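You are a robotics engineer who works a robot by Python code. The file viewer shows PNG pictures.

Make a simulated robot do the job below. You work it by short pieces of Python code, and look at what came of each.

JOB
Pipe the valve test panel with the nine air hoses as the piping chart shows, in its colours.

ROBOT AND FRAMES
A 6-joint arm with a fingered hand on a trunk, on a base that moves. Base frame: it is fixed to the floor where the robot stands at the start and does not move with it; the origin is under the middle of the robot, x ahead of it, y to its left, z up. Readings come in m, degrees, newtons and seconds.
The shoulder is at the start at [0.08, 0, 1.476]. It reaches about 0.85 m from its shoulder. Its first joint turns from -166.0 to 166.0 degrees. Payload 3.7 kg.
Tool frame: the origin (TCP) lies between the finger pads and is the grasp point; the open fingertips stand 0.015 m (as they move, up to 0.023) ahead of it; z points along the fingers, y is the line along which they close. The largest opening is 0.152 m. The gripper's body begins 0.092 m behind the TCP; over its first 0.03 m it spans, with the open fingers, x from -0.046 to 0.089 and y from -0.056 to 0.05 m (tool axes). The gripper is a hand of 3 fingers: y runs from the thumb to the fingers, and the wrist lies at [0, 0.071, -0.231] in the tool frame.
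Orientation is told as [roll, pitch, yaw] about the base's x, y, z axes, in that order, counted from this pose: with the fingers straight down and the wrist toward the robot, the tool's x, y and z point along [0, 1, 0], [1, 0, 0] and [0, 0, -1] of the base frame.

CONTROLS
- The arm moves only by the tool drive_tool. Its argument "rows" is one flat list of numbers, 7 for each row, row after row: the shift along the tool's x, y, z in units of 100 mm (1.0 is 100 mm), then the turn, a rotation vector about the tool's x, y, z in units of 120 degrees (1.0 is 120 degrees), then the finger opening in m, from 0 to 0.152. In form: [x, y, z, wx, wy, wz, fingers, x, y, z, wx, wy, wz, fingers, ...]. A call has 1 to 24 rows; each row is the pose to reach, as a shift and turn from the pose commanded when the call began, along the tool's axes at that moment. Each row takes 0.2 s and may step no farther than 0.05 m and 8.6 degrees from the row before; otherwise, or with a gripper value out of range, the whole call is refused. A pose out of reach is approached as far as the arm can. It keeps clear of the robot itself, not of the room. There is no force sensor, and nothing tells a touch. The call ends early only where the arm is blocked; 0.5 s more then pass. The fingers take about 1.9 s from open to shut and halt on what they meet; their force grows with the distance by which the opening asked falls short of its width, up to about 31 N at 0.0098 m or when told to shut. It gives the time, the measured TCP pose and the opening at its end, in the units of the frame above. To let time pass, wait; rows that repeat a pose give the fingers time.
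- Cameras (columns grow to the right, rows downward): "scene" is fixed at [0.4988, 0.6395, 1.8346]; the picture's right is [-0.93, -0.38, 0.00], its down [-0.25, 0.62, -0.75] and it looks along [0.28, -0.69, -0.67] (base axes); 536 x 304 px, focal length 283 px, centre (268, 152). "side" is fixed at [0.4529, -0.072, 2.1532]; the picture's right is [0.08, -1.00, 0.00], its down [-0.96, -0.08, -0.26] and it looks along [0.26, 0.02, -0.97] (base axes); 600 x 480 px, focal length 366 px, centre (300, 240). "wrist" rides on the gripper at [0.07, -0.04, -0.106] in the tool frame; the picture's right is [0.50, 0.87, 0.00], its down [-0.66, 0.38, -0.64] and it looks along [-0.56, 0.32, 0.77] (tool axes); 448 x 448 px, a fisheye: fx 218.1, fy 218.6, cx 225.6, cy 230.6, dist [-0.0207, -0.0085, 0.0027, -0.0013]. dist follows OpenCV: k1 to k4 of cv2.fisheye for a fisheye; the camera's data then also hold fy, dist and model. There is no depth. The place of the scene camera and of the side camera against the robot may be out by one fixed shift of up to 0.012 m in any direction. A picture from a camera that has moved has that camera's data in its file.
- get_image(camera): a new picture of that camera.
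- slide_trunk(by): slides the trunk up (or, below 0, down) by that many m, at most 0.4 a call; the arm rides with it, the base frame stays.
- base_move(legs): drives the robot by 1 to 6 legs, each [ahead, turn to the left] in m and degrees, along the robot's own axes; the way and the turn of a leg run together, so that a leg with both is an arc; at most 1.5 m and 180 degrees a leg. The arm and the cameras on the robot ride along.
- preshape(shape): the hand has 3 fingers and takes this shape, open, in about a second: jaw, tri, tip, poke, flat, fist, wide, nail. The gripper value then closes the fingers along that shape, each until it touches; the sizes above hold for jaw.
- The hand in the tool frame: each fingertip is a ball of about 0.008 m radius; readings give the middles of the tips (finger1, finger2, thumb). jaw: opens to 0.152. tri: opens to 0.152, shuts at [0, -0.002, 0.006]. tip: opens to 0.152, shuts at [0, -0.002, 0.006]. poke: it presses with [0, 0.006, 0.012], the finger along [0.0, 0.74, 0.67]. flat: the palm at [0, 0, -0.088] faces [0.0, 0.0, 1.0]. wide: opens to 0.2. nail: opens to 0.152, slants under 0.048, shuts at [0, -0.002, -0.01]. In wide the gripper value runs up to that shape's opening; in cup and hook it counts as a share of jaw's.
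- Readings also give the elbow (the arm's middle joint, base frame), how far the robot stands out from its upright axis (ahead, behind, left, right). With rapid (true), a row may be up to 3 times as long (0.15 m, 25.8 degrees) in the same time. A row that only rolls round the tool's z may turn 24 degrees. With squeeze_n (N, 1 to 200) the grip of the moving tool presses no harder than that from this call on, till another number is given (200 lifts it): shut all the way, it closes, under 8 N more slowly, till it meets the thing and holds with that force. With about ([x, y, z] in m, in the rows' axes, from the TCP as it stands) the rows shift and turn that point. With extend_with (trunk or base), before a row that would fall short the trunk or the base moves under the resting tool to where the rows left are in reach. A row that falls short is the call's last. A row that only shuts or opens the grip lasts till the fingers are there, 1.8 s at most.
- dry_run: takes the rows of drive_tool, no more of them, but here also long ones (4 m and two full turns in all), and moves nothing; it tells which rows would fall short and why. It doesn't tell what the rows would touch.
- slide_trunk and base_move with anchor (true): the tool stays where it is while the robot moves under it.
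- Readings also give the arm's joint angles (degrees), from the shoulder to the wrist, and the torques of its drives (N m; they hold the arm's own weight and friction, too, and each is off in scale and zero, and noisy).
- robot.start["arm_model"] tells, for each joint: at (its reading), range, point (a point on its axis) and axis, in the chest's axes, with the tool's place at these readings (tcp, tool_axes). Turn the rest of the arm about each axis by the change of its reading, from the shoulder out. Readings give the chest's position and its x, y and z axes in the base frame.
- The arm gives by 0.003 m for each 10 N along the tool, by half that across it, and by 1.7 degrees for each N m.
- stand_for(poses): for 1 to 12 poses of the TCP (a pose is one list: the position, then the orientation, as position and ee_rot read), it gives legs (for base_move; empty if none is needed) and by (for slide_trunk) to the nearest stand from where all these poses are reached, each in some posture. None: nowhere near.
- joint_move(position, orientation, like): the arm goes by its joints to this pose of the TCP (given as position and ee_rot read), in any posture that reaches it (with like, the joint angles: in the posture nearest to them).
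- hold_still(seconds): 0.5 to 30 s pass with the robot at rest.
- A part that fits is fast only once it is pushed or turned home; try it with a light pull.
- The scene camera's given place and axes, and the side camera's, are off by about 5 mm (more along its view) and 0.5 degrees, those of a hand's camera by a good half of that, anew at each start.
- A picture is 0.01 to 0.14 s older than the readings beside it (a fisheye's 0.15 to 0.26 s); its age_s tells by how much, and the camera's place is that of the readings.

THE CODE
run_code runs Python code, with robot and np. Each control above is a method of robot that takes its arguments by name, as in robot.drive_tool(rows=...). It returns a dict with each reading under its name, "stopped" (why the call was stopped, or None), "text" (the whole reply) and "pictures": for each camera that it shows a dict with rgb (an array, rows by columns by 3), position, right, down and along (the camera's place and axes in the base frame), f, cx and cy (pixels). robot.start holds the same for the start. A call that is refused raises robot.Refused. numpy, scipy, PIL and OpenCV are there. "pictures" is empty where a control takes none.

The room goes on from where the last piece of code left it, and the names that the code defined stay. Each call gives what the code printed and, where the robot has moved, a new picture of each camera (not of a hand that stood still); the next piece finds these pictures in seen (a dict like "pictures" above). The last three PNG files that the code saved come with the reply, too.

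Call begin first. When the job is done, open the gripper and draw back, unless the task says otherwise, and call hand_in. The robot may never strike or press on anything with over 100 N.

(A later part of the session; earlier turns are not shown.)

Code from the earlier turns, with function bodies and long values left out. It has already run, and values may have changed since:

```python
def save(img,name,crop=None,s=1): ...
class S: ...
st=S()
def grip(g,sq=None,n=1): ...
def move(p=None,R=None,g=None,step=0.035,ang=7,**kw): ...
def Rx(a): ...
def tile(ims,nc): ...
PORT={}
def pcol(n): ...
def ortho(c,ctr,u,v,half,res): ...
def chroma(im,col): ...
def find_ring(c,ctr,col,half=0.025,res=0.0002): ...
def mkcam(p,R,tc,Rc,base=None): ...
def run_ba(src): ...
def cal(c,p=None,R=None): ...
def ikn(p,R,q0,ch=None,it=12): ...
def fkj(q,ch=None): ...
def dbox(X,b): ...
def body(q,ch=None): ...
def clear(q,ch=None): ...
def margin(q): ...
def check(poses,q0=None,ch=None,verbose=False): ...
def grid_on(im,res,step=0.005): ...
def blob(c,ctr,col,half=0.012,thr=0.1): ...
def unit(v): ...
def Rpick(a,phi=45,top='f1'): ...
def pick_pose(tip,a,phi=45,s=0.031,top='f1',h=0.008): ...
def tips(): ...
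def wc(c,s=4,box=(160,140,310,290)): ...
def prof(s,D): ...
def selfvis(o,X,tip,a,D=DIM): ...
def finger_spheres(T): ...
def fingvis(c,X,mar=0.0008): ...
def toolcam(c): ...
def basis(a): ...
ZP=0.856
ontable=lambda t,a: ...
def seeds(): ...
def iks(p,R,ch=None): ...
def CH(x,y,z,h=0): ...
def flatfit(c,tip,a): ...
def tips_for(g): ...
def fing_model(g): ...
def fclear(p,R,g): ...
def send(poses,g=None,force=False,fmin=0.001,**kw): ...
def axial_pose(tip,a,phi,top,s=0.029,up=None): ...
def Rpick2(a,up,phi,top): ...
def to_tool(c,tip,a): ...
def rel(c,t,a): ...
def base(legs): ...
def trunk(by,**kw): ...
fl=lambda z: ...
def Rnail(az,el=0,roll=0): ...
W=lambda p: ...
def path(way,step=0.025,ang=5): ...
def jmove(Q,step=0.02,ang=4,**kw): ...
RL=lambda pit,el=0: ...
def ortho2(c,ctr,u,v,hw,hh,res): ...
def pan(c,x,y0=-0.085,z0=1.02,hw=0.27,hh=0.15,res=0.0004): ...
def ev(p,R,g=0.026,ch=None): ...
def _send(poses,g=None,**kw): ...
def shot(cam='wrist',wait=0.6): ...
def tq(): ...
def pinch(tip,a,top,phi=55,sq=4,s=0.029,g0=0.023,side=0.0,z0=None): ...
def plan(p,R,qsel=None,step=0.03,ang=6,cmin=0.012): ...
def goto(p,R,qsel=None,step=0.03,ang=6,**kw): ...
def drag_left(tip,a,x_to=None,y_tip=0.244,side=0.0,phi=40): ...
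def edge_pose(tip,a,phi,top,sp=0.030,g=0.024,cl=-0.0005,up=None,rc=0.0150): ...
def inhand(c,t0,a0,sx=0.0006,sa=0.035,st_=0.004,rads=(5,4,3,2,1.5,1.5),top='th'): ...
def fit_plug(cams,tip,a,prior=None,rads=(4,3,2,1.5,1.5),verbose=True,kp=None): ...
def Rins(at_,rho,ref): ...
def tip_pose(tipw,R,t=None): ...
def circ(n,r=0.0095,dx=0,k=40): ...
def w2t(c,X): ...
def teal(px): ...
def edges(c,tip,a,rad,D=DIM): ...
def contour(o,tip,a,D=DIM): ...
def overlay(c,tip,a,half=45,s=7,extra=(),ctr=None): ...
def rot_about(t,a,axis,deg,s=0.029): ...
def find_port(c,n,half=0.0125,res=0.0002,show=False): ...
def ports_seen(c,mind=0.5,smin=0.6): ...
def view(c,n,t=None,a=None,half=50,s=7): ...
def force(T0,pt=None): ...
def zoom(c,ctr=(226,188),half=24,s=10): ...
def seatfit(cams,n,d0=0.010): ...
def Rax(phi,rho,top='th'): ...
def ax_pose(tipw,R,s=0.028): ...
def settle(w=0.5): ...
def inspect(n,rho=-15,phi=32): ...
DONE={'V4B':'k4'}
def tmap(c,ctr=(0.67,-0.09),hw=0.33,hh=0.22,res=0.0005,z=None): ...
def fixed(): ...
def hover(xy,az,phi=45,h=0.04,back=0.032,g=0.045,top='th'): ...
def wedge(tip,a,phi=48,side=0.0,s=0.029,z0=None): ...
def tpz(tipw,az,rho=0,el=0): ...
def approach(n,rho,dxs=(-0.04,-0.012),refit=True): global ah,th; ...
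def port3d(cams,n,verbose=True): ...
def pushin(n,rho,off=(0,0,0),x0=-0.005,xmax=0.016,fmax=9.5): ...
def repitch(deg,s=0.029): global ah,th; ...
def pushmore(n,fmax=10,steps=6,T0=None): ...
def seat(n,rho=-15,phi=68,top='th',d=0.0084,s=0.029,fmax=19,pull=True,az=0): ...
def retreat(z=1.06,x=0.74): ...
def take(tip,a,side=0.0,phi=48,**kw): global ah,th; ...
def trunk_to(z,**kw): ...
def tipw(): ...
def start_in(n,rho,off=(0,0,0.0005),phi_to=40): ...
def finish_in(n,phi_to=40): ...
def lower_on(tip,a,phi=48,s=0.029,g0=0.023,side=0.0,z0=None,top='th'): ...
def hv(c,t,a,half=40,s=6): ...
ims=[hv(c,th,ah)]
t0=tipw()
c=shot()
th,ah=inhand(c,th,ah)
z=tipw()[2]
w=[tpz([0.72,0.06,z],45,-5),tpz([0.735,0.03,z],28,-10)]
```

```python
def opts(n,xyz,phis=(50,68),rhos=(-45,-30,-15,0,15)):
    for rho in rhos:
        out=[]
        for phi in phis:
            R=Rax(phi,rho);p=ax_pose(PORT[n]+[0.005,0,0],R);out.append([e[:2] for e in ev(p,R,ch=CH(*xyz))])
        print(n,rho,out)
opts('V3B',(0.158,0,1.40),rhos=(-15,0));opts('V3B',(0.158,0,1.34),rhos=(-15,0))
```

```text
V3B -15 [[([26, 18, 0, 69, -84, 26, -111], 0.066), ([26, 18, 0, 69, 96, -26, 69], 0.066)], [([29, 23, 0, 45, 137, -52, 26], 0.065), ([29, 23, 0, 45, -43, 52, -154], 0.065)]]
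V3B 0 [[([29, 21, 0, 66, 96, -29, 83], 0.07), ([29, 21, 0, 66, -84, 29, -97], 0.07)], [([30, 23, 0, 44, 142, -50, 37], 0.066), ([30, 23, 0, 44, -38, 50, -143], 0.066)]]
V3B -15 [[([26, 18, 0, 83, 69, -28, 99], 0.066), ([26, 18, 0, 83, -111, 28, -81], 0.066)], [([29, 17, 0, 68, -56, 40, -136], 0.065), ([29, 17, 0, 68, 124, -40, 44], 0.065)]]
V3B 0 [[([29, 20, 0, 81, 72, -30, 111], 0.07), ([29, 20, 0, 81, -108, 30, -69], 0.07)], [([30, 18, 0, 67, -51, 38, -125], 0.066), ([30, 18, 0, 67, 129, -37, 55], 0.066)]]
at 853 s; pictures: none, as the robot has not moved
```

```python
send(path([tpz([0.745,-0.03,z-0.04],20,-10)],0.015,3),quiet=True)
trunk_to(1.41)
send(path([tpz([0.76,-0.10,1.12],10,-5)],0.015,3),quiet=True)
trunk_to(1.34)
send(path([tpz([0.785,-0.19,0.98],0,0)],0.015,3),quiet=True)
c=shot();th,ah=inhand(c,th,ah)
ims,c=approach('V3B',0,(-0.04,-0.012));print(rel(c,th,ah))
save(np.hstack(ims),'a.png');save(fixed(),'b.png')
```

```text
trunk [0.1597, -0.0001, 1.4115] p [ 0.7152 -0.0367  1.2055]
trunk [0.1593, 0.0003, 1.3422] p [ 0.7304 -0.1036  1.0658]
fit tip [-0.001  -0.0116  0.0314] a [-0.0127 -0.7111  0.703 ] n 32 rms 0.19 bias [-0.06 -0.1 ]
fit tip [-0.001  -0.0114  0.0315] a [-0.0155 -0.707   0.707 ] n 34 rms 0.21 bias [-0.11 -0.12]
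-0.04 tip-port [-40.7  -0.3   0.4] axis [ 1.    -0.001 -0.006] port (array([ 0.    ,  0.0008, -0.0018]), 0.796501636505127, 0.9084054231643677)
fit tip [-0.0011 -0.0112  0.0317] a [-0.0219 -0.7028  0.7111] n 35 rms 0.25 bias [ 0.14 -0.06]
-0.012 tip-port [-12.   -0.2  -0.4] axis [ 1.     0.004 -0.003] port (array([ 0.    ,  0.0006, -0.002 ]), 0.7752014398574829, 0.9649589657783508)
q [ 29.1  18.7   0.   87.9  54.2 -34.5 127.8] [[9.6, 5.8, 4.0], [-10.9, 6.0, 3.6], [-0.5, -0.3, -3.3]]
[(np.float64(31.8), np.float64(12.4), [10.0, -5.4, -5.0]), (np.float64(31.8), np.float64(12.9), [-10.5, -5.2, -5.4]), (np.float64(32.5), np.float64(16.8), [-0.1, -12.0, -11.8])]
at 865 s; pictures: scene, wrist, side, a.png, b.png
```

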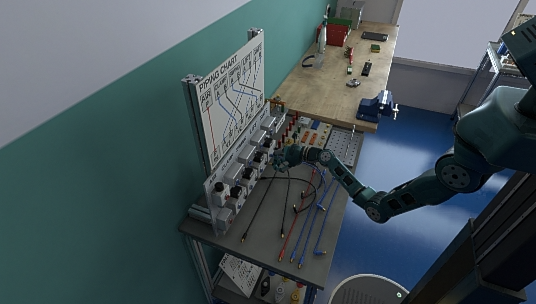

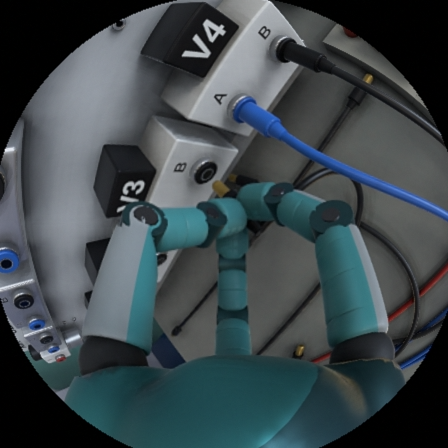

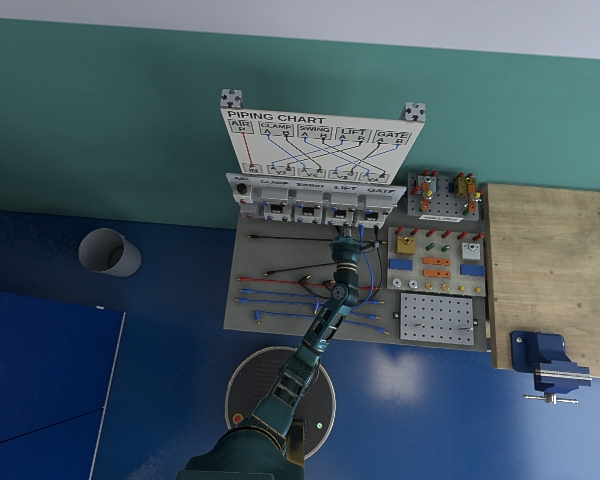

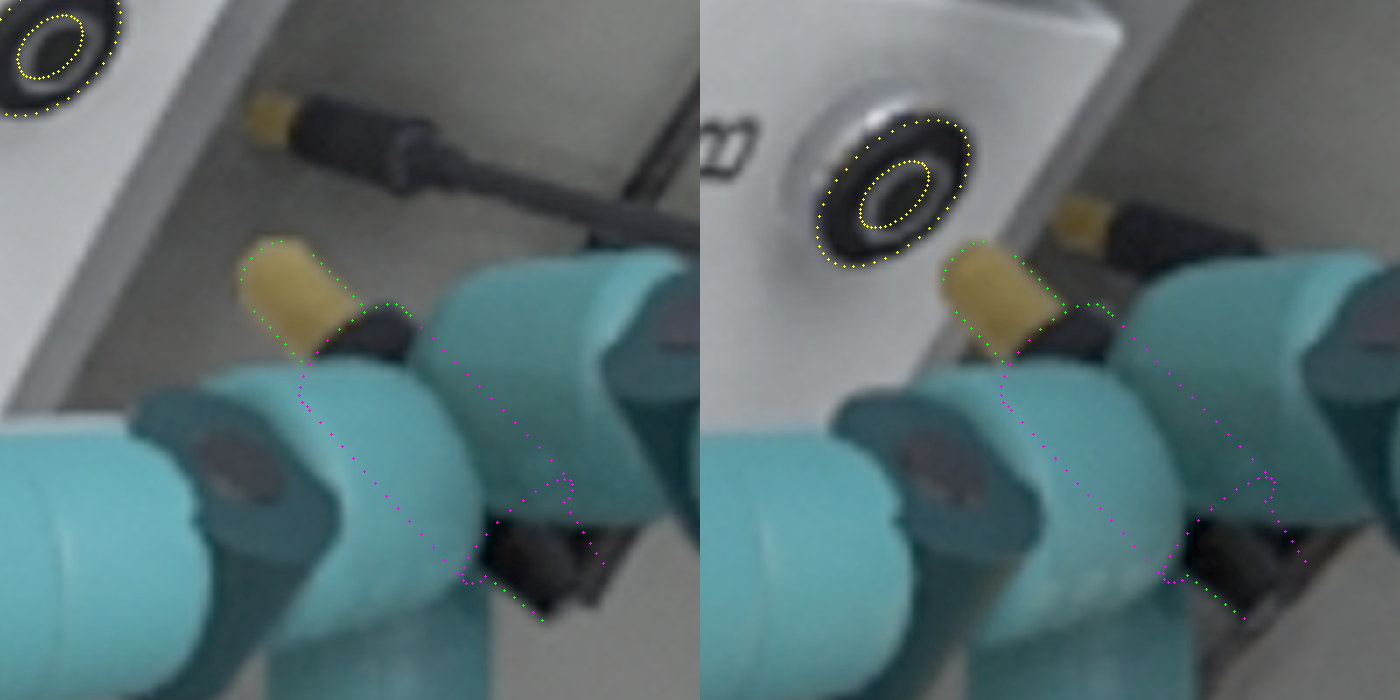

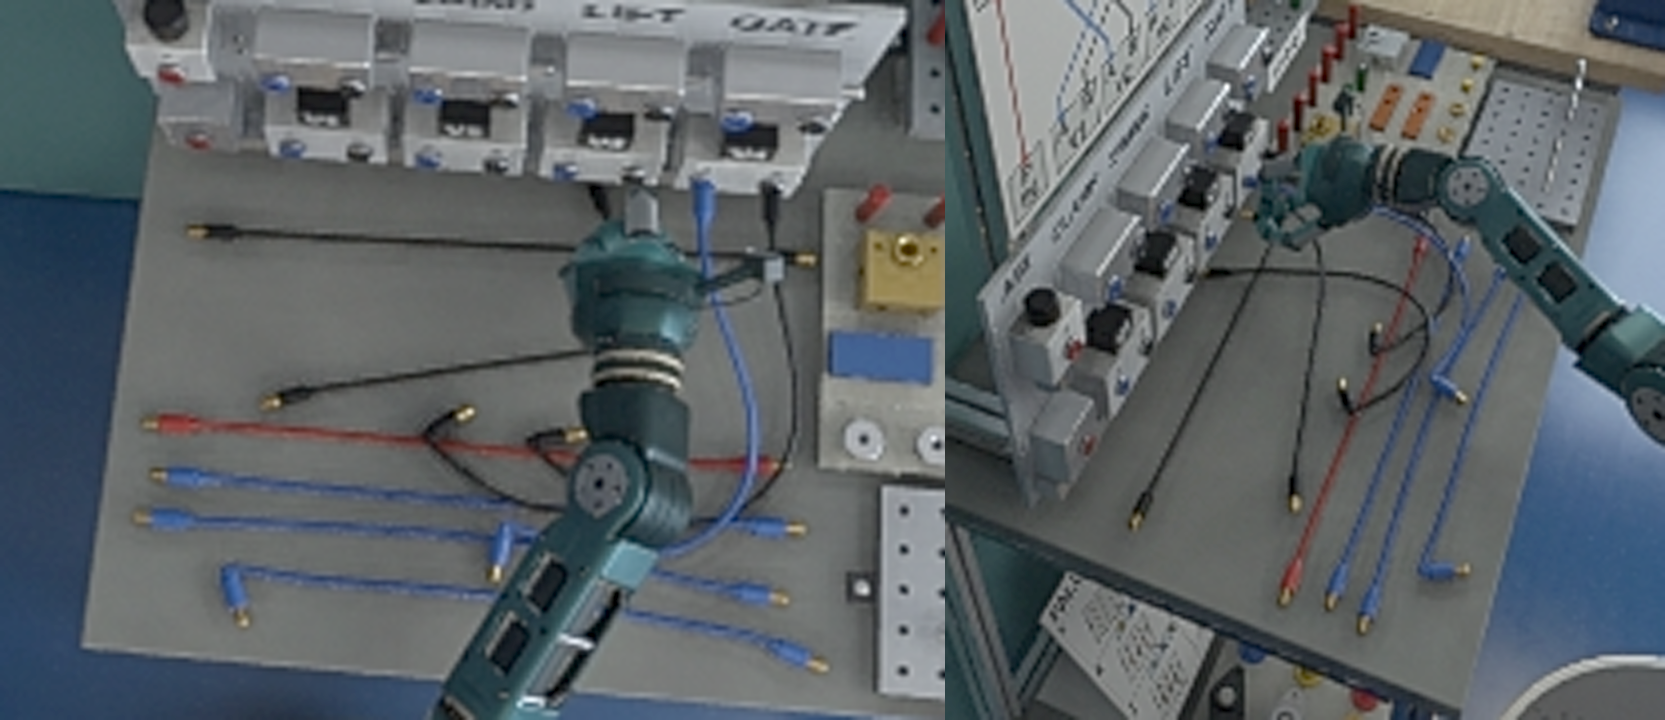

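```python
im,F=start_in('V3B',0);print(tips())
im2=finish_in('V3B');print(tips())
save(np.hstack([im,im2]),'a.png')
```

```text
[(-2, -2.3, [0.2, -0.0, -0.2]), (0, -0.7, [0.5, 0.0, -0.5]), (2, 1.8, [-0.7, 0.0, -1.1]), (4, 3.1, [-2.9, 0.2, -1.6])]
[[9.6, 5.8, 4.0], [-10.9, 6.0, 3.6], [-0.5, -0.3, -3.3]]
[(2, 3.9, [-1.8, 0.2, 0.4]), (4, 6.2, [-1.5, 0.1, 0.2]), (6, 7.1, [-4.1, 0.2, 0.2])]
[[9.6, 5.8, 4.0], [-10.9, 6.0, 3.6], [-0.5, -0.3, -3.3]]
at 876 s; pictures: scene, wrist, side, a.png
```

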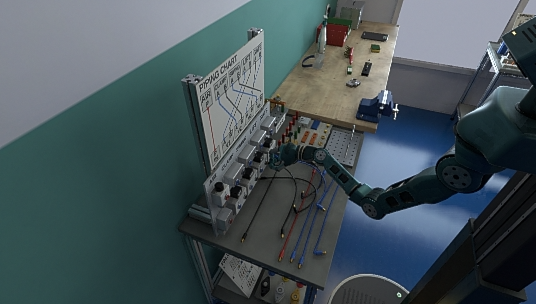

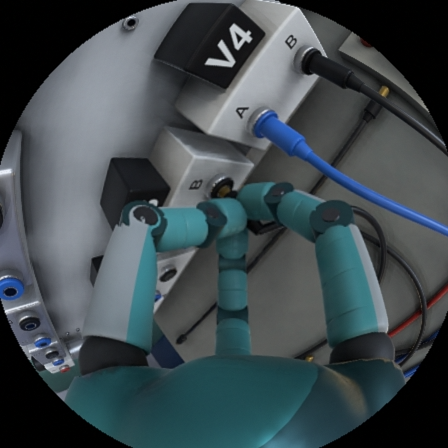

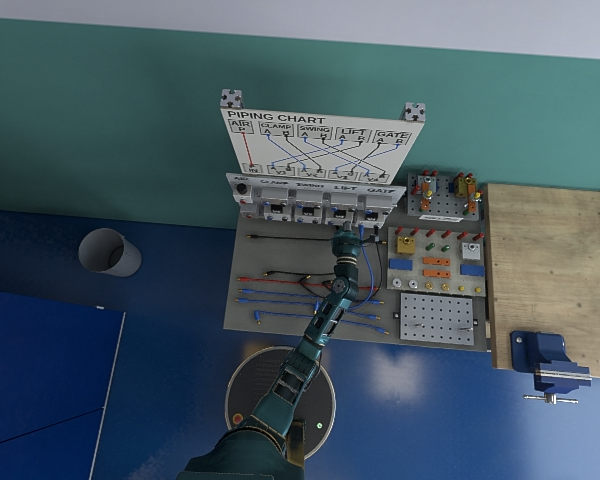

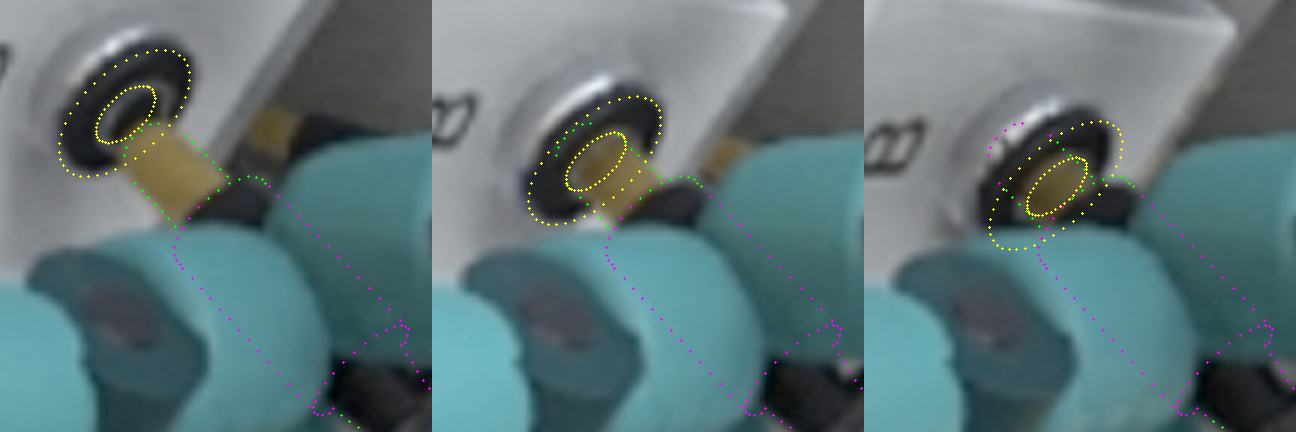

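```python
T0=pushmore('V3B',fmax=15,steps=9);c=shot(wait=0);im1=view(c,'V3B',half=36,s=6);print(tips())
x=(st.p+st.R@th-PORT['V3B'])[0];xc=(st.cp+st.cR@th-PORT['V3B'])[0]
move(st.cp+[x-xc,0,0],quiet=True,force=True);grip(0.035,n=4);settle();st.alpha=0.3
im,c=inspect('V3B',0)
t,a_=seatfit([c],'V3B',0.011);print((t-PORT['V3B'])*1000)
save(np.hstack([im1,im,overlay(c,t,a_,half=36,s=6)]),'a.png')
```

```text
(2, 7.2, [-4.4, 0.9, 1.2])
(4, 9.0, [-6.2, 0.4, 0.8])
(6, 9.1, [-8.4, 0.6, 0.8])
(8, 9.8, [-10.7, 0.9, 1.0])
(10, 11.7, [-12.7, 0.7, 1.2])
(12, 14.0, [-9.6, 1.0, 0.3])
(14, 14.0, [-12.7, 1.3, -0.5])
(16, 14.0, [-14.9, 2.0, -0.4])
(18, 17.8, [-15.8, 1.4, 0.1])
[[9.6, 5.8, 4.0], [-10.9, 6.0, 3.6], [-0.5, -0.3, -3.3]]
fit tip [ 0.8631 -0.1978  0.9452] a [ 0.9994 -0.0148  0.0318] n 73 rms 0.31 bias [-0.04 -0.17]
[14.4644  0.0494  0.0421]
at 890 s; pictures: scene, wrist, side, a.png
```

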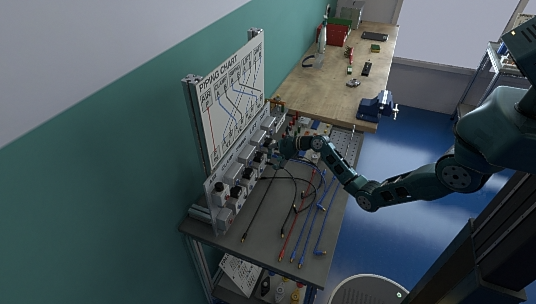

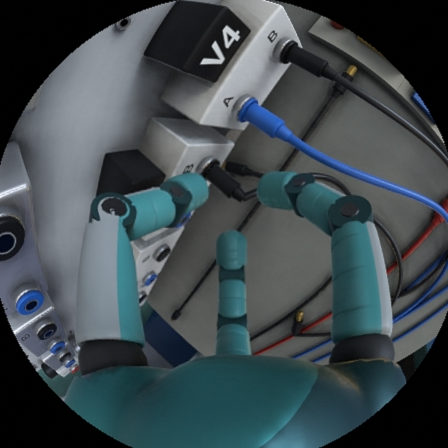

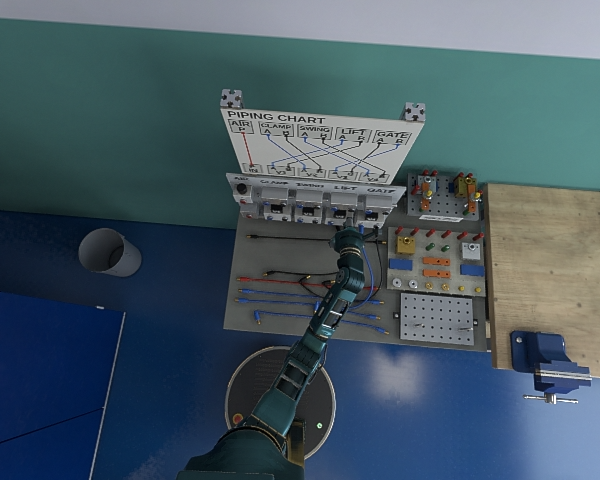

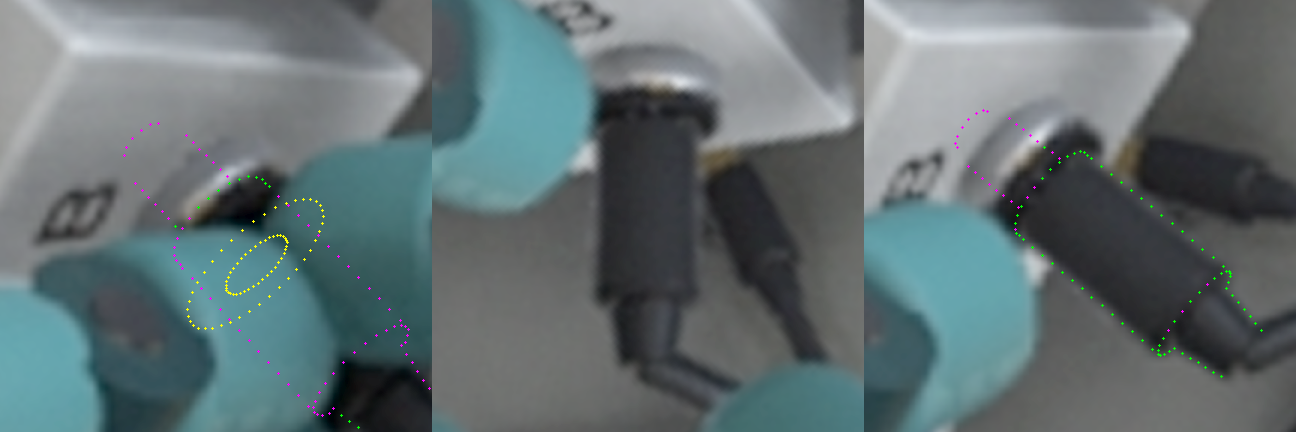

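```python
DONE['V3B']='k2'
retreat()
def posq(p,R,ch):
    s=[q for q in iks(p,R,ch) if q[5]<0 and q[6]>0]
    return s[0].round(0).astype(int)[[0,3,4,5,6]].tolist() if s else None
def insp(n,phi,rho,dx=0.008):
    R=Rax(phi,rho);return PORT[n]+[dx-0.032,0,0]+Rx(rho)@[0,0,0.006]-R@[0,0.006,0.004],R
for xyz in ((0.158,0,1.34),(0.158,0.1,1.34),(0.158,0.2,1.34),(0.158,0.1,1.45)):
    ch=CH(*xyz);print(xyz)
    for n in ('V3A','V2B','V2A','V1B','V1A','IN'):
        for rho in ((0,) if n[-1]=='B' else (-15,0)):
            print('  ',n,rho,[posq(*insp(n,phi,rho),ch) for phi in (25,35,50)])
    print('   picks',[posq(*pick_pose([x,0.165,ZP],[np.cos(np.radians(az)),np.sin(np.radians(az)),0],48,top='th'),ch) for x,az in ((0.58,90),(0.65,90),(0.58,75))])
```

```text
(0.158, 0, 1.34)
   V3A -15 [[13, 87, 7, -49, 157], [15, 91, 17, -38, 148], [18, 89, 53, -23, 114]]
   V3A 0 [[19, 84, 22, -52, 158], [20, 88, 30, -42, 151], [22, 87, 59, -26, 124]]
   V2B 0 [[12, 89, 14, -52, 166], [13, 92, 20, -41, 161], [14, 92, 44, -21, 138]]
   V2A -15 [None, None, [2, 94, 8, -16, 158]]
   V2A 0 [None, None, [6, 94, 22, -17, 159]]
   V1B 0 [None, None, None]
   V1A -15 [None, None, None]
   V1A 0 [None, None, None]
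   IN -15 [None, None, None]
   IN 0 [None, None, None]
   picks [[14, 79, 88, -104, 88], [11, 59, 86, -101, 82], [15, 93, 88, -90, 91]]
(0.158, 0.1, 1.34)
   V3A -15 [[25, 78, 22, -48, 141], [27, 80, 37, -40, 129], [31, 78, 74, -32, 94]]
   V3A 0 [[30, 71, 35, -52, 143], [32, 75, 47, -44, 134], [34, 74, 77, -35, 106]]
   V2B 0 [[24, 79, 28, -52, 151], [26, 83, 38, -43, 143], [28, 82, 68, -30, 115]]
   V2A -15 [[12, 88, 6, -49, 157], [14, 91, 16, -38, 149], [17, 90, 52, -22, 115]]
   V2A 0 [[18, 85, 21, -52, 159], [19, 89, 29, -42, 152], [21, 88, 58, -25, 125]]
   V1B 0 [[12, 89, 13, -52, 167], [12, 93, 19, -40, 162], [14, 92, 42, -20, 140]]
   V1A -15 [None, None, [1, 94, 5, -15, 160]]
   V1A 0 [None, None, [6, 94, 20, -17, 161]]
   IN -15 [None, None, None]
   IN 0 [None, None, None]
   picks [None, [24, 46, 82, -113, 74], [32, 85, 88, -107, 90]]
(0.158, 0.2, 1.34)
   V3A -15 [[35, 58, 37, -44, 123], [37, 61, 55, -41, 108], [41, 57, 89, -41, 77]]
   V3A 0 [[39, 43, 50, -48, 122], [41, 50, 64, -45, 112], [43, 49, 92, -43, 87]]
   V2B 0 [[34, 60, 41, -51, 135], [36, 65, 54, -45, 125], [39, 64, 84, -39, 98]]
   V2A -15 [[24, 78, 21, -48, 142], [27, 81, 36, -40, 130], [30, 79, 73, -32, 95]]
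   V2A 0 [[29, 71, 34, -52, 144], [31, 76, 46, -44, 135], [33, 75, 76, -35, 107]]
   V1B 0 [[24, 80, 27, -52, 152], [25, 84, 37, -43, 144], [27, 83, 67, -30, 116]]
   V1A -15 [[11, 88, 5, -49, 158], [13, 91, 15, -38, 150], [17, 90, 50, -22, 117]]
   V1A 0 [[18, 85, 20, -52, 160], [19, 89, 28, -42, 153], [20, 88, 56, -25, 126]]
   IN -15 [[2, 90, -6, -50, 169], [3, 94, -1, -38, 165], [6, 93, 21, -16, 145]]
   IN 0 [None, [9, 94, 14, -40, 167], [10, 93, 33, -19, 148]]
   picks [None, None, None]
(0.158, 0.1, 1.45)
   V3A -15 [[25, 54, 38, -27, 121], [27, 55, 69, -24, 91], [31, 45, 117, -35, 43]]
   V3A 0 [[30, 44, 55, -34, 117], [32, 47, 77, -31, 97], [34, 38, 117, -39, 56]]
   V2B 0 [[24, 57, 43, -33, 131], [26, 59, 65, -28, 110], [28, 52, 115, -31, 61]]
   V2A -15 [[12, 67, 11, -27, 152], [14, 69, 36, -16, 127], [17, 62, 122, -20, 42]]
   V2A 0 [[18, 64, 32, -32, 144], [19, 66, 54, -24, 123], [21, 60, 117, -24, 61]]
   V1B 0 [[12, 69, 21, -31, 157], [12, 71, 38, -20, 140], [14, 65, 124, -16, 55]]
   V1A -15 [None, None, None]
   V1A 0 [None, [5, 73, 17, -17, 162], [6, 68, 147, -10, 33]]
   IN -15 [None, None, None]
   IN 0 [None, None, None]
   picks [None, None, [32, 47, 80, -104, 59]]
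at 891 s; pictures: scene, wrist, side
```

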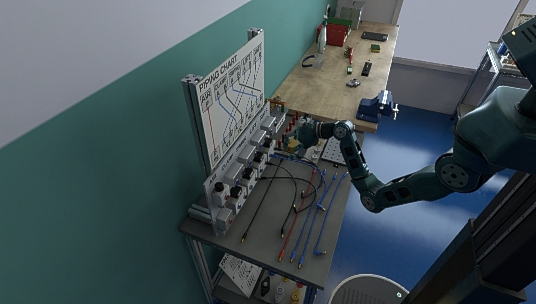

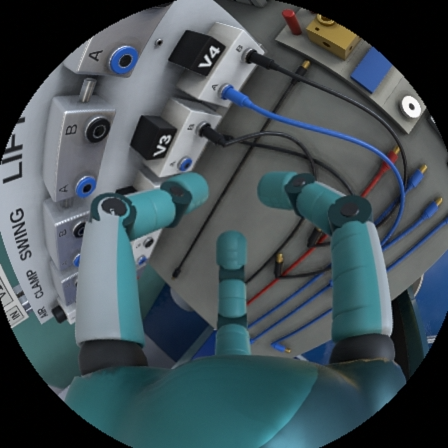

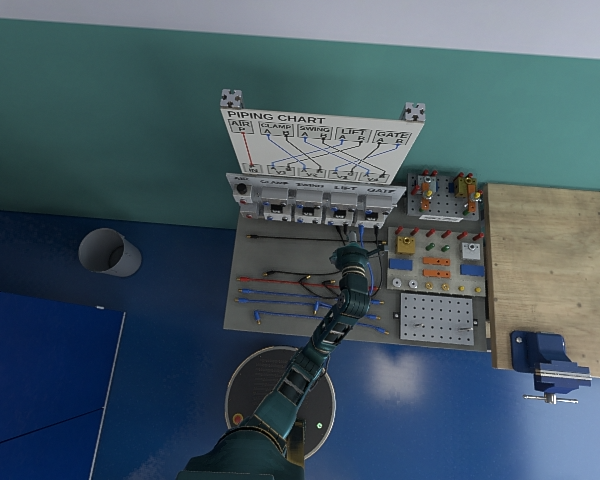

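```python
def take2(tip,a,s=0.031,side=0.0,phi=48,z0=None,g=0.009,lift=0.02):
    global th,ah
    c0,th,ah=lower_on(tip,a,phi=phi,s=s,side=side,z0=z0);ims=[hv(c0,th,ah)]
    grip(0.013,sq=30,n=3);print(st.r['grip_width'],tips());grip(g,n=3)
    move(st.cp+[0,0,0.006],step=0.002,force=True,quiet=True);move(st.cp+[0,0,lift],step=0.005,force=True,quiet=True);st.alpha=0.3
    c=shot();print(st.r['grip_width'],tips());th,ah=inhand(c,th,ah);print([(float(r[0]),r[2]) for r in rel(c,th,ah)]);ims.append(hv(c,th,ah))
    return np.hstack(ims)
c,a=hover([0.58,0.165],90)
tip,a=flatfit(c,[0.579,0.165,ZP],a)
save(np.hstack([overlay(c,tip,a),tmap(c,(0.58,0.13),0.063,0.063,0.0002)]),'a.png')
```

```text
q [  13.9    8.6    0.    88.9   86.6 -103.9   96.4]
fit tip [0.5751 0.1646 0.856 ] a [-0.0042  1.     -0.    ] n 98 rms 0.27 bias [0.08 0.38]
at 898 s; pictures: scene, wrist, side, a.png
```

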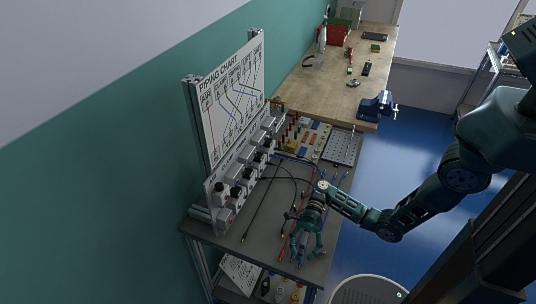

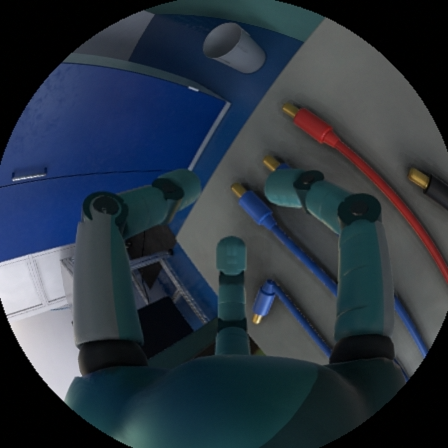

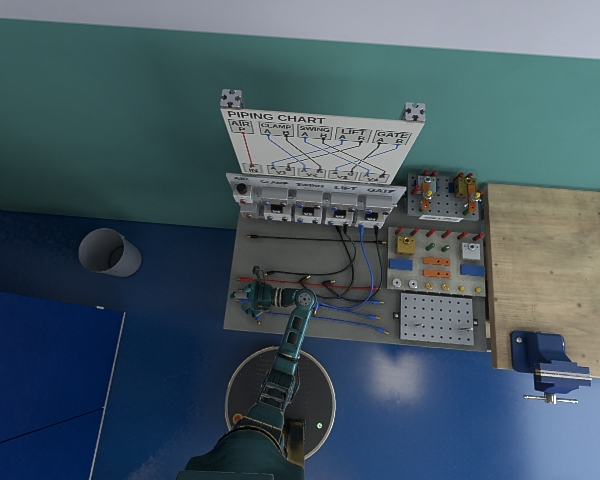

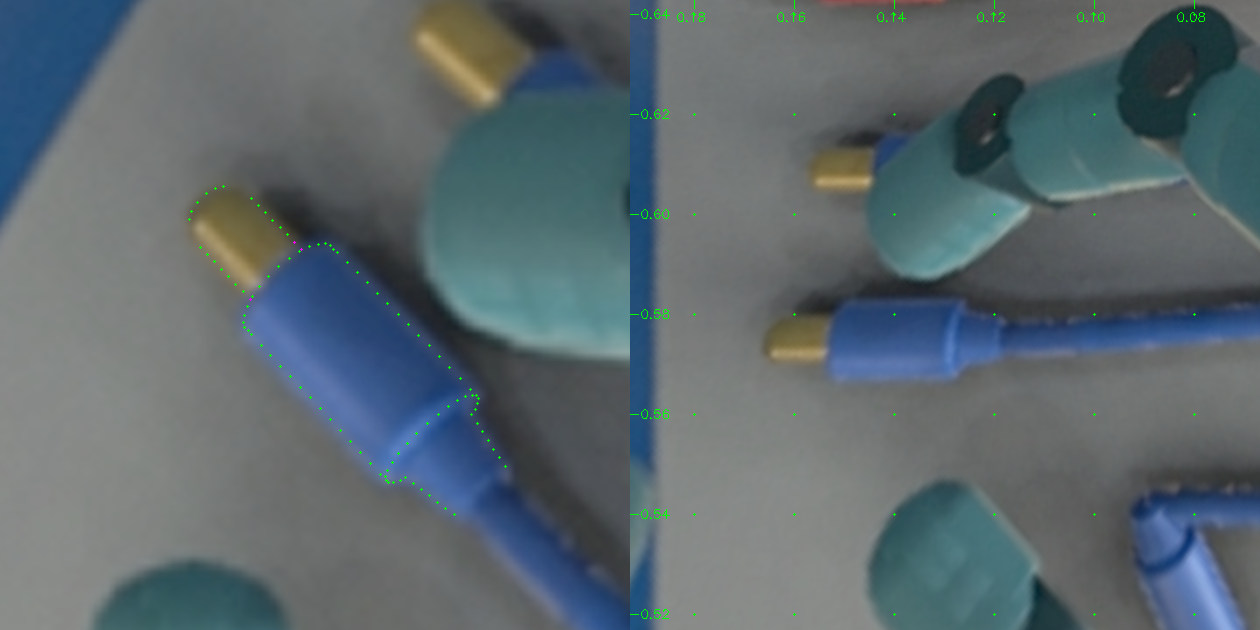

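```python
im=take2(tip,a)
send(path([tpz([0.575,0.19,0.96],90),tpz([0.60,0.17,1.08],80)],0.02,4),quiet=True)
c=shot();th,ah=inhand(c,th,ah);print(tips())
save(np.hstack([im,hv(c,th,ah)]),'a.png');save(fixed(),'b.png')
```

```text
fit tip [0.5742 0.1649 0.856 ] a [-0.0118  0.9999 -0.0001] n 71 rms 0.27 bias [0.   0.26]
  down 0.003 2.4 [-1.8 -0.9 -0.9  0.2]
  down 0.0 3.7 [-2.4 -1.9 -2.   0.6]
fit tip [ 0.0029 -0.0076  0.0344] a [-0.0035 -0.6698  0.7425] n 69 rms 0.26 bias [-0.06  0.32]
0.0131 [[13.4, 8.0, 7.1], [-14.4, 7.4, 7.0], [0.0, -13.1, 6.4]]
0.0083 [[10.9, 5.2, 6.2], [-10.5, 6.2, 6.0], [0.4, -13.0, 5.8]]
fit tip [ 0.0005 -0.0091  0.038 ] a [ 0.0072 -0.7014  0.7128] n 13 rms 0.26 bias [0.   0.02]
[(32.6, [10.6, -8.5, -8.5]), (33.6, [-10.8, -8.2, -8.0]), (20.2, [0.0, -18.0, -17.8])]
fit tip [ 0.     -0.0103  0.0375] a [-0.0012 -0.6715  0.741 ] n 19 rms 0.41 bias [0.   0.04]
[[10.9, 5.2, 6.2], [-10.5, 6.2, 6.0], [0.4, -13.0, 5.8]]
at 914 s; pictures: scene, wrist, side, a.png, b.png
```

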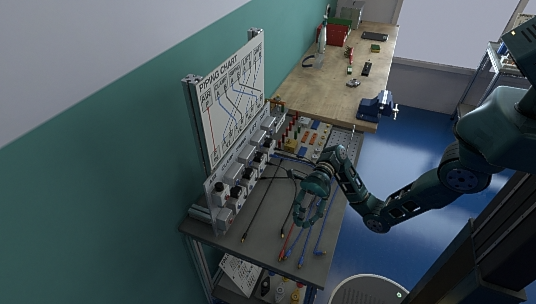

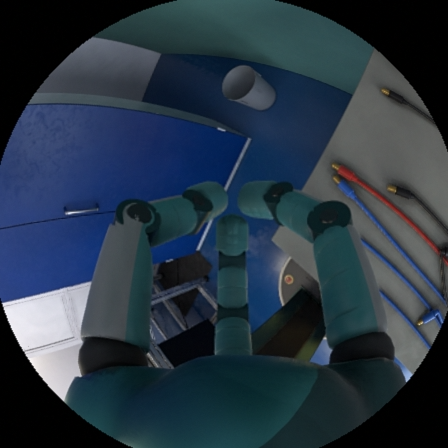

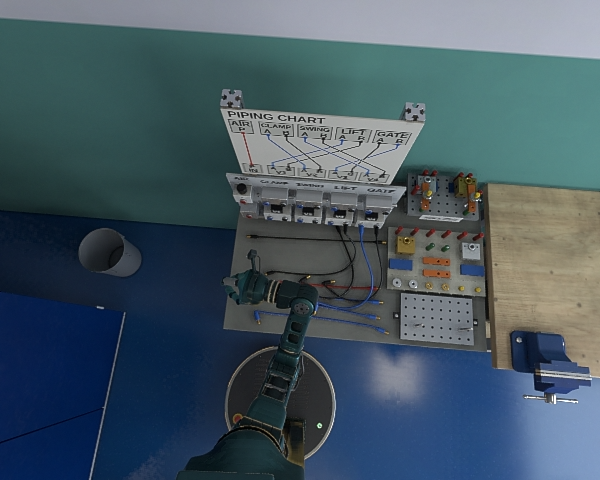

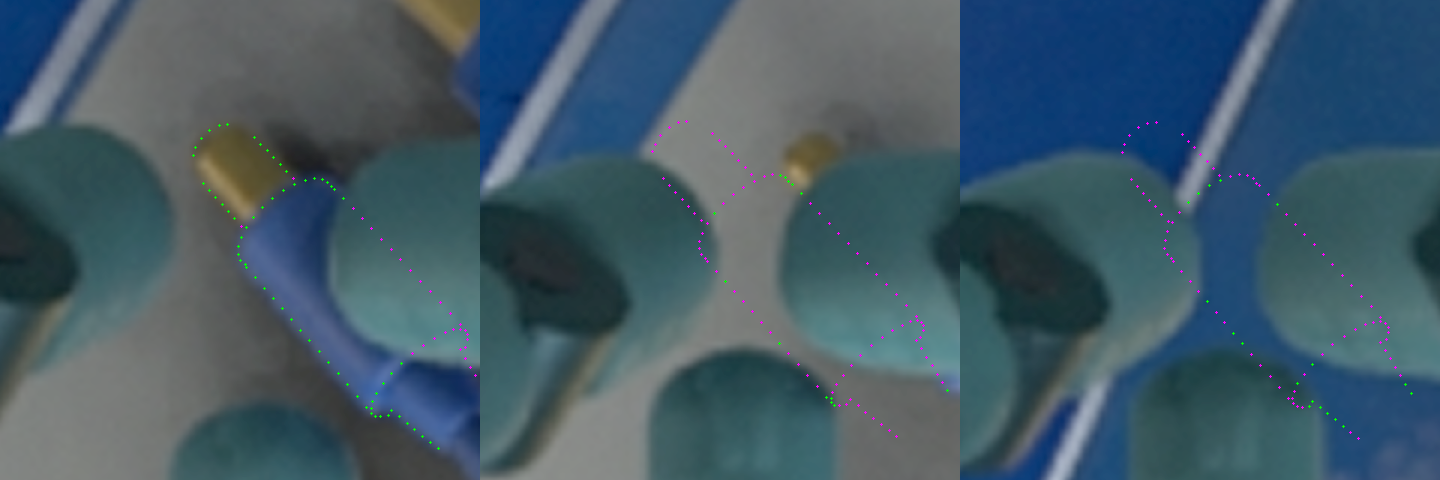

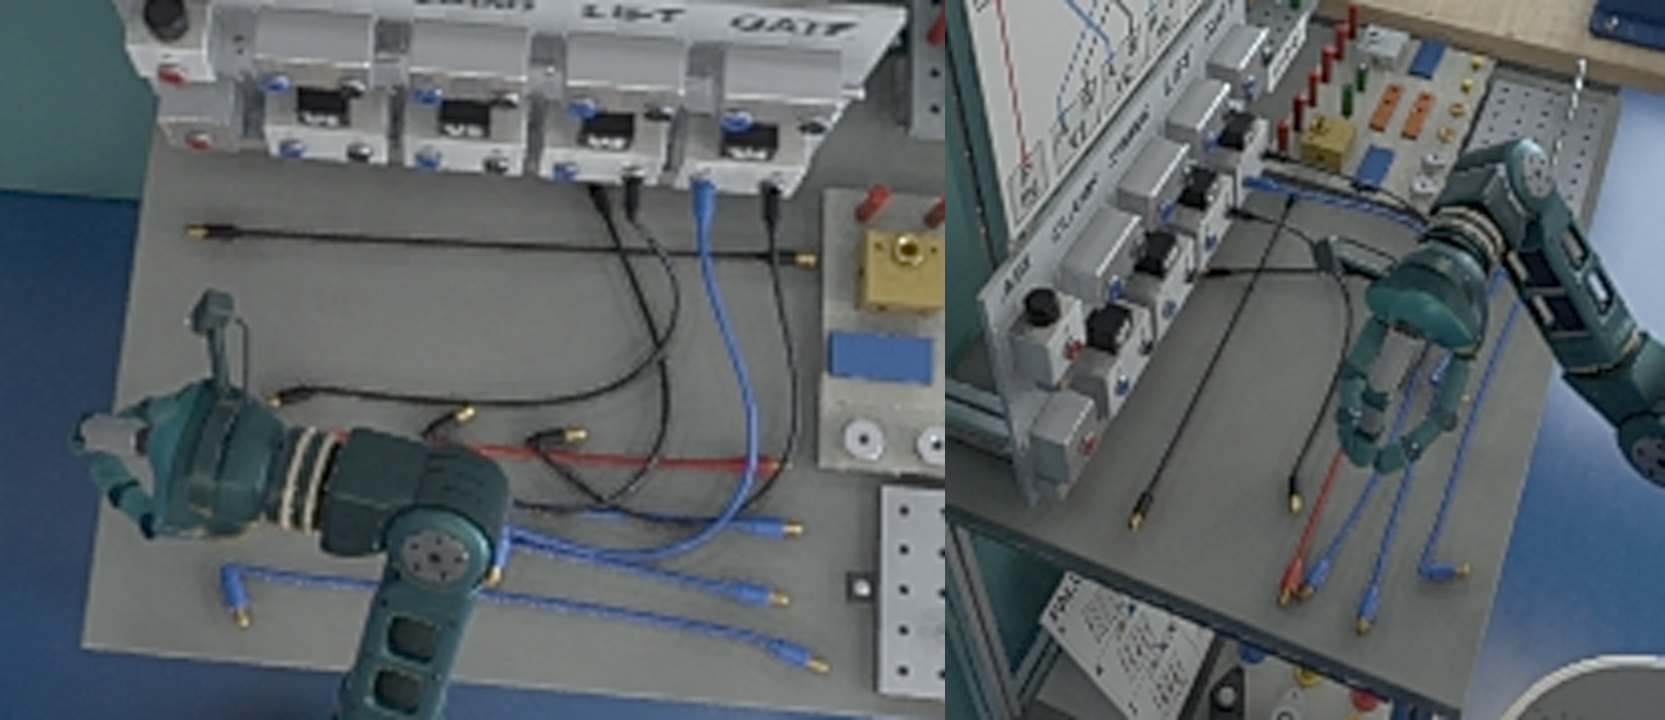

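```python
def pairz(c=None):
    T=np.array(tips())/1000;p=st.p if c is None else c['p'];R=st.R if c is None else c['R']
    return (p+T[:2]@R.T)[:,2]
def lower_on(tip,a,phi=48,s=0.029,g0=0.023,side=0.0,z0=None,top='th'):
    z0=ZP if z0 is None else z0
    a=unit([a[0],a[1],0]);pp,R=pick_pose([tip[0],tip[1],z0],a,phi,s=s,top=top,h=0.010);pp=pp+side*np.cross([0,0,1],a)
    ck=check([(pp+[0,0,0.018],R),(pp+[0,0,-0.003],R)]);assert ck['margin']>0.5 and ck['clear'][0]>0.003 and ck['q'][3]>25,ck
    if abs(st.g-g0)>0.003: grip(g0,n=6)
    st.alpha=0.3;move(pp+[0,0,0.018],R,quiet=True);move(pp+[0,0,0.016],R,quiet=True)
    c=shot();t1,a1=fit_plug([c],tip,a,prior=lambda t,a:[(t[2]-z0)/3e-5,a[2]/0.001],rads=(3,2,1.5));dd=t1-tip;dd[2]=0
    if np.linalg.norm(dd)<0.004: pp=pp+dd;tip=tip+dd
    st.alpha=0
    move(pp+[0,0,0.007],quiet=True,force=True);settle();T0=tq();d0=(st.p-st.cp)[2];log=[]
    for dz in (0.003,0.0,-0.002,-0.004,-0.0055):
        move(pp+[0,0,dz],quiet=True,force=True);settle();F=force(T0);log.append((dz*1000,(pairz()*1000).round(1).tolist(),float(F[2].round(1))))
        if F[2]>4.5: break
    print(log)
    c0=shot(wait=0);tw,aw=to_tool(c0,tip,a);t,a_=fit_plug([toolcam(c0)],tw,aw,prior=lambda t,a_:[(c0['pr'][2]+(c0['R']@t)[2]-z0)/7e-4,(c0['R']@a_)[2]/0.005],rads=(3,2,1.5))
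    r=rel(c0,t,a_);hgt=np.mean([(c0['R']@np.array(x[2]))[2] for x in r[:2]]);print('pair above axis',round(hgt,1),'lateral',round((r[0][2][0]+r[1][2][0])/2,1),'station',r[0][0],r[1][0])
    return c0,t,a_,hgt
def close2(g=0.009,lift=0.02):
    global th,ah
    grip(0.013,sq=30,n=3);w=st.r['grip_width'];print(w,tips());grip(g,n=3);w=st.r['grip_width'];print(w,tips())
    move(st.cp+[0,0,0.006],step=0.002,force=True,quiet=True);move(st.cp+[0,0,lift],step=0.005,force=True,quiet=True);st.alpha=0.3
    c=shot();print(st.r['grip_width'],tips());th,ah=inhand(c,th,ah);print([(float(r[0]),r[2]) for r in rel(c,th,ah)])
    return hv(c,th,ah),st.r['grip_width']>g+0.002
def take2(tip,a,s=0.031,side=0.0,phi=48,z0=None,g=0.009,lift=0.02,hmax=4.0):
    global th,ah
    c0,th,ah,hgt=lower_on(tip,a,phi=phi,s=s,side=side,z0=z0);im=hv(c0,th,ah)
    if hgt>hmax: print('TOO HIGH');return im,False
    im2,ok=close2(g,lift);print('held',ok);return np.hstack([im,im2]),ok
c,a=hover([0.575,0.165],90)
tip,a=flatfit(c,[0.575,0.165,ZP],a)
save(np.hstack([overlay(c,tip,a),tmap(c,(0.58,0.12),0.07875,0.07875,0.00025)]),'a.png')
im,ok=take2(tip,a,phi=45);save(im,'b.png')
```

```text
q [  14.1    7.9    0.    89.4   86.8 -104.    96.3]
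fit tip [0.5754 0.1662 0.856 ] a [-0.0255  0.9997 -0.    ] n 98 rms 0.24 bias [0.07 0.34]
fit tip [0.5754 0.1657 0.856 ] a [-0.027   0.9996 -0.    ] n 73 rms 0.24 bias [-0.07  0.24]
[(3.0, [861.7, 862.4], 0.0), (0.0, [857.9, 858.5], 0.8), (-2.0, [858.0, 858.6], 3.9), (-4.0, [859.1, 859.6], 10.1)]
fit tip [-0.0005 -0.0115  0.0314] a [-0.0001 -0.7036  0.7106] n 80 rms 0.28 bias [0.03 0.3 ]
pair above axis 3.4 lateral 0.7 station 33.0 33.0
0.017 [[12.0, 8.0, 4.0], [-12.0, 7.2, 3.6], [-0.4, -4.1, 0.3]]
0.016 [[11.1, 6.1, 3.8], [-11.0, 7.0, 4.1], [-0.4, -0.7, -2.1]]
0.0159 [[11.1, 6.1, 3.8], [-11.9, 6.9, 3.4], [0.1, 0.3, -2.7]]
fit tip [-0.0013 -0.012   0.031 ] a [-0.0299 -0.6692  0.7425] n 34 rms 0.19 bias [-0.29  0.09]
[(32.6, [11.4, -3.8, -2.9]), (32.8, [-11.6, -3.1, -3.2]), (33.2, [0.4, -10.0, -9.0])]
held True
at 933 s; pictures: scene, wrist, side, a.png, b.png
```

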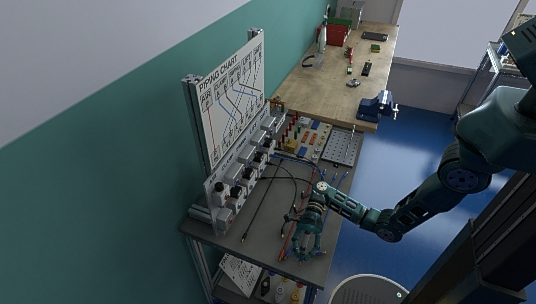

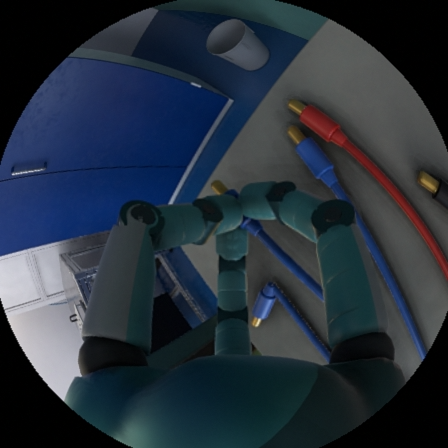

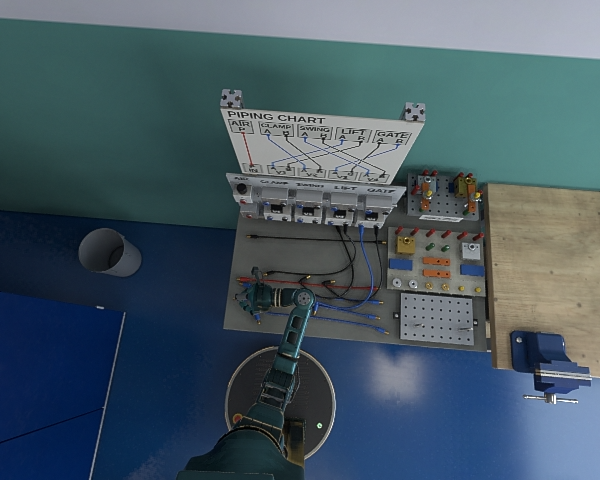

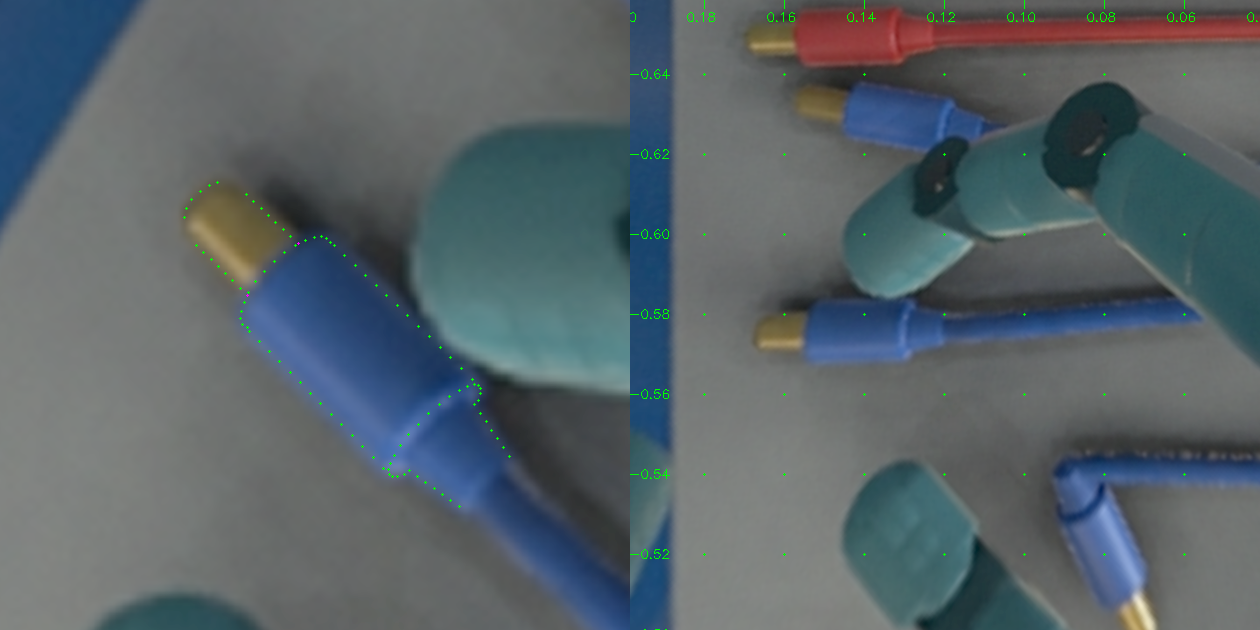

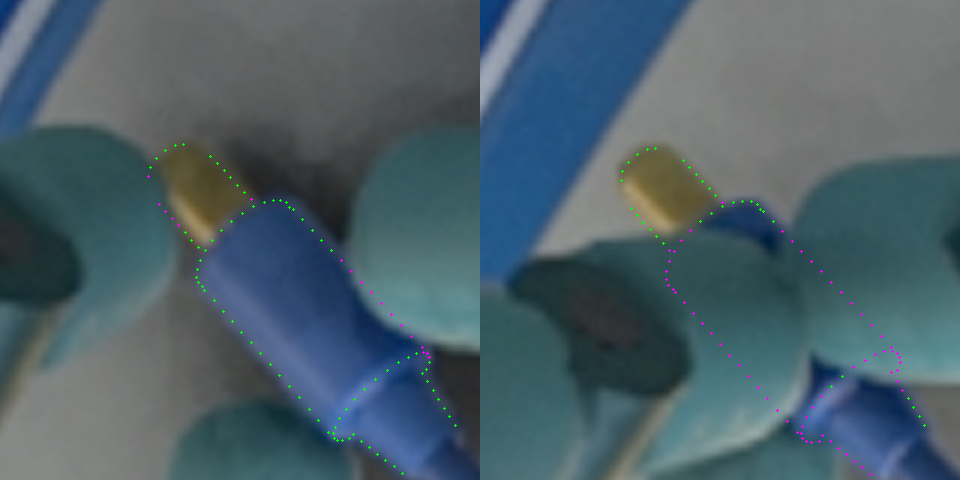

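```python
send(path([tpz([0.58,0.18,0.96],90),tpz([0.62,0.16,1.08],80),tpz([0.66,0.10,1.13],60)],0.025,5),quiet=True)
trunk_to(1.46)
c=shot();th,ah=inhand(c,th,ah);print(tips(),tipw())
save(hv(c,th,ah),'a.png');save(fixed(),'b.png')
```

```text
trunk [0.158, 0.0014, 1.4581] p [0.6444 0.0748 1.2658]
fit tip [-0.0007 -0.0123  0.0314] a [-0.0216 -0.7142  0.6996] n 42 rms 0.34 bias [-0.54  0.24]
[[11.1, 6.1, 3.8], [-11.0, 5.7, 3.7], [-0.3, 0.2, -3.8]] [0.6595 0.1026 1.2542]
at 939 s; pictures: scene, wrist, side, a.png, b.png
```

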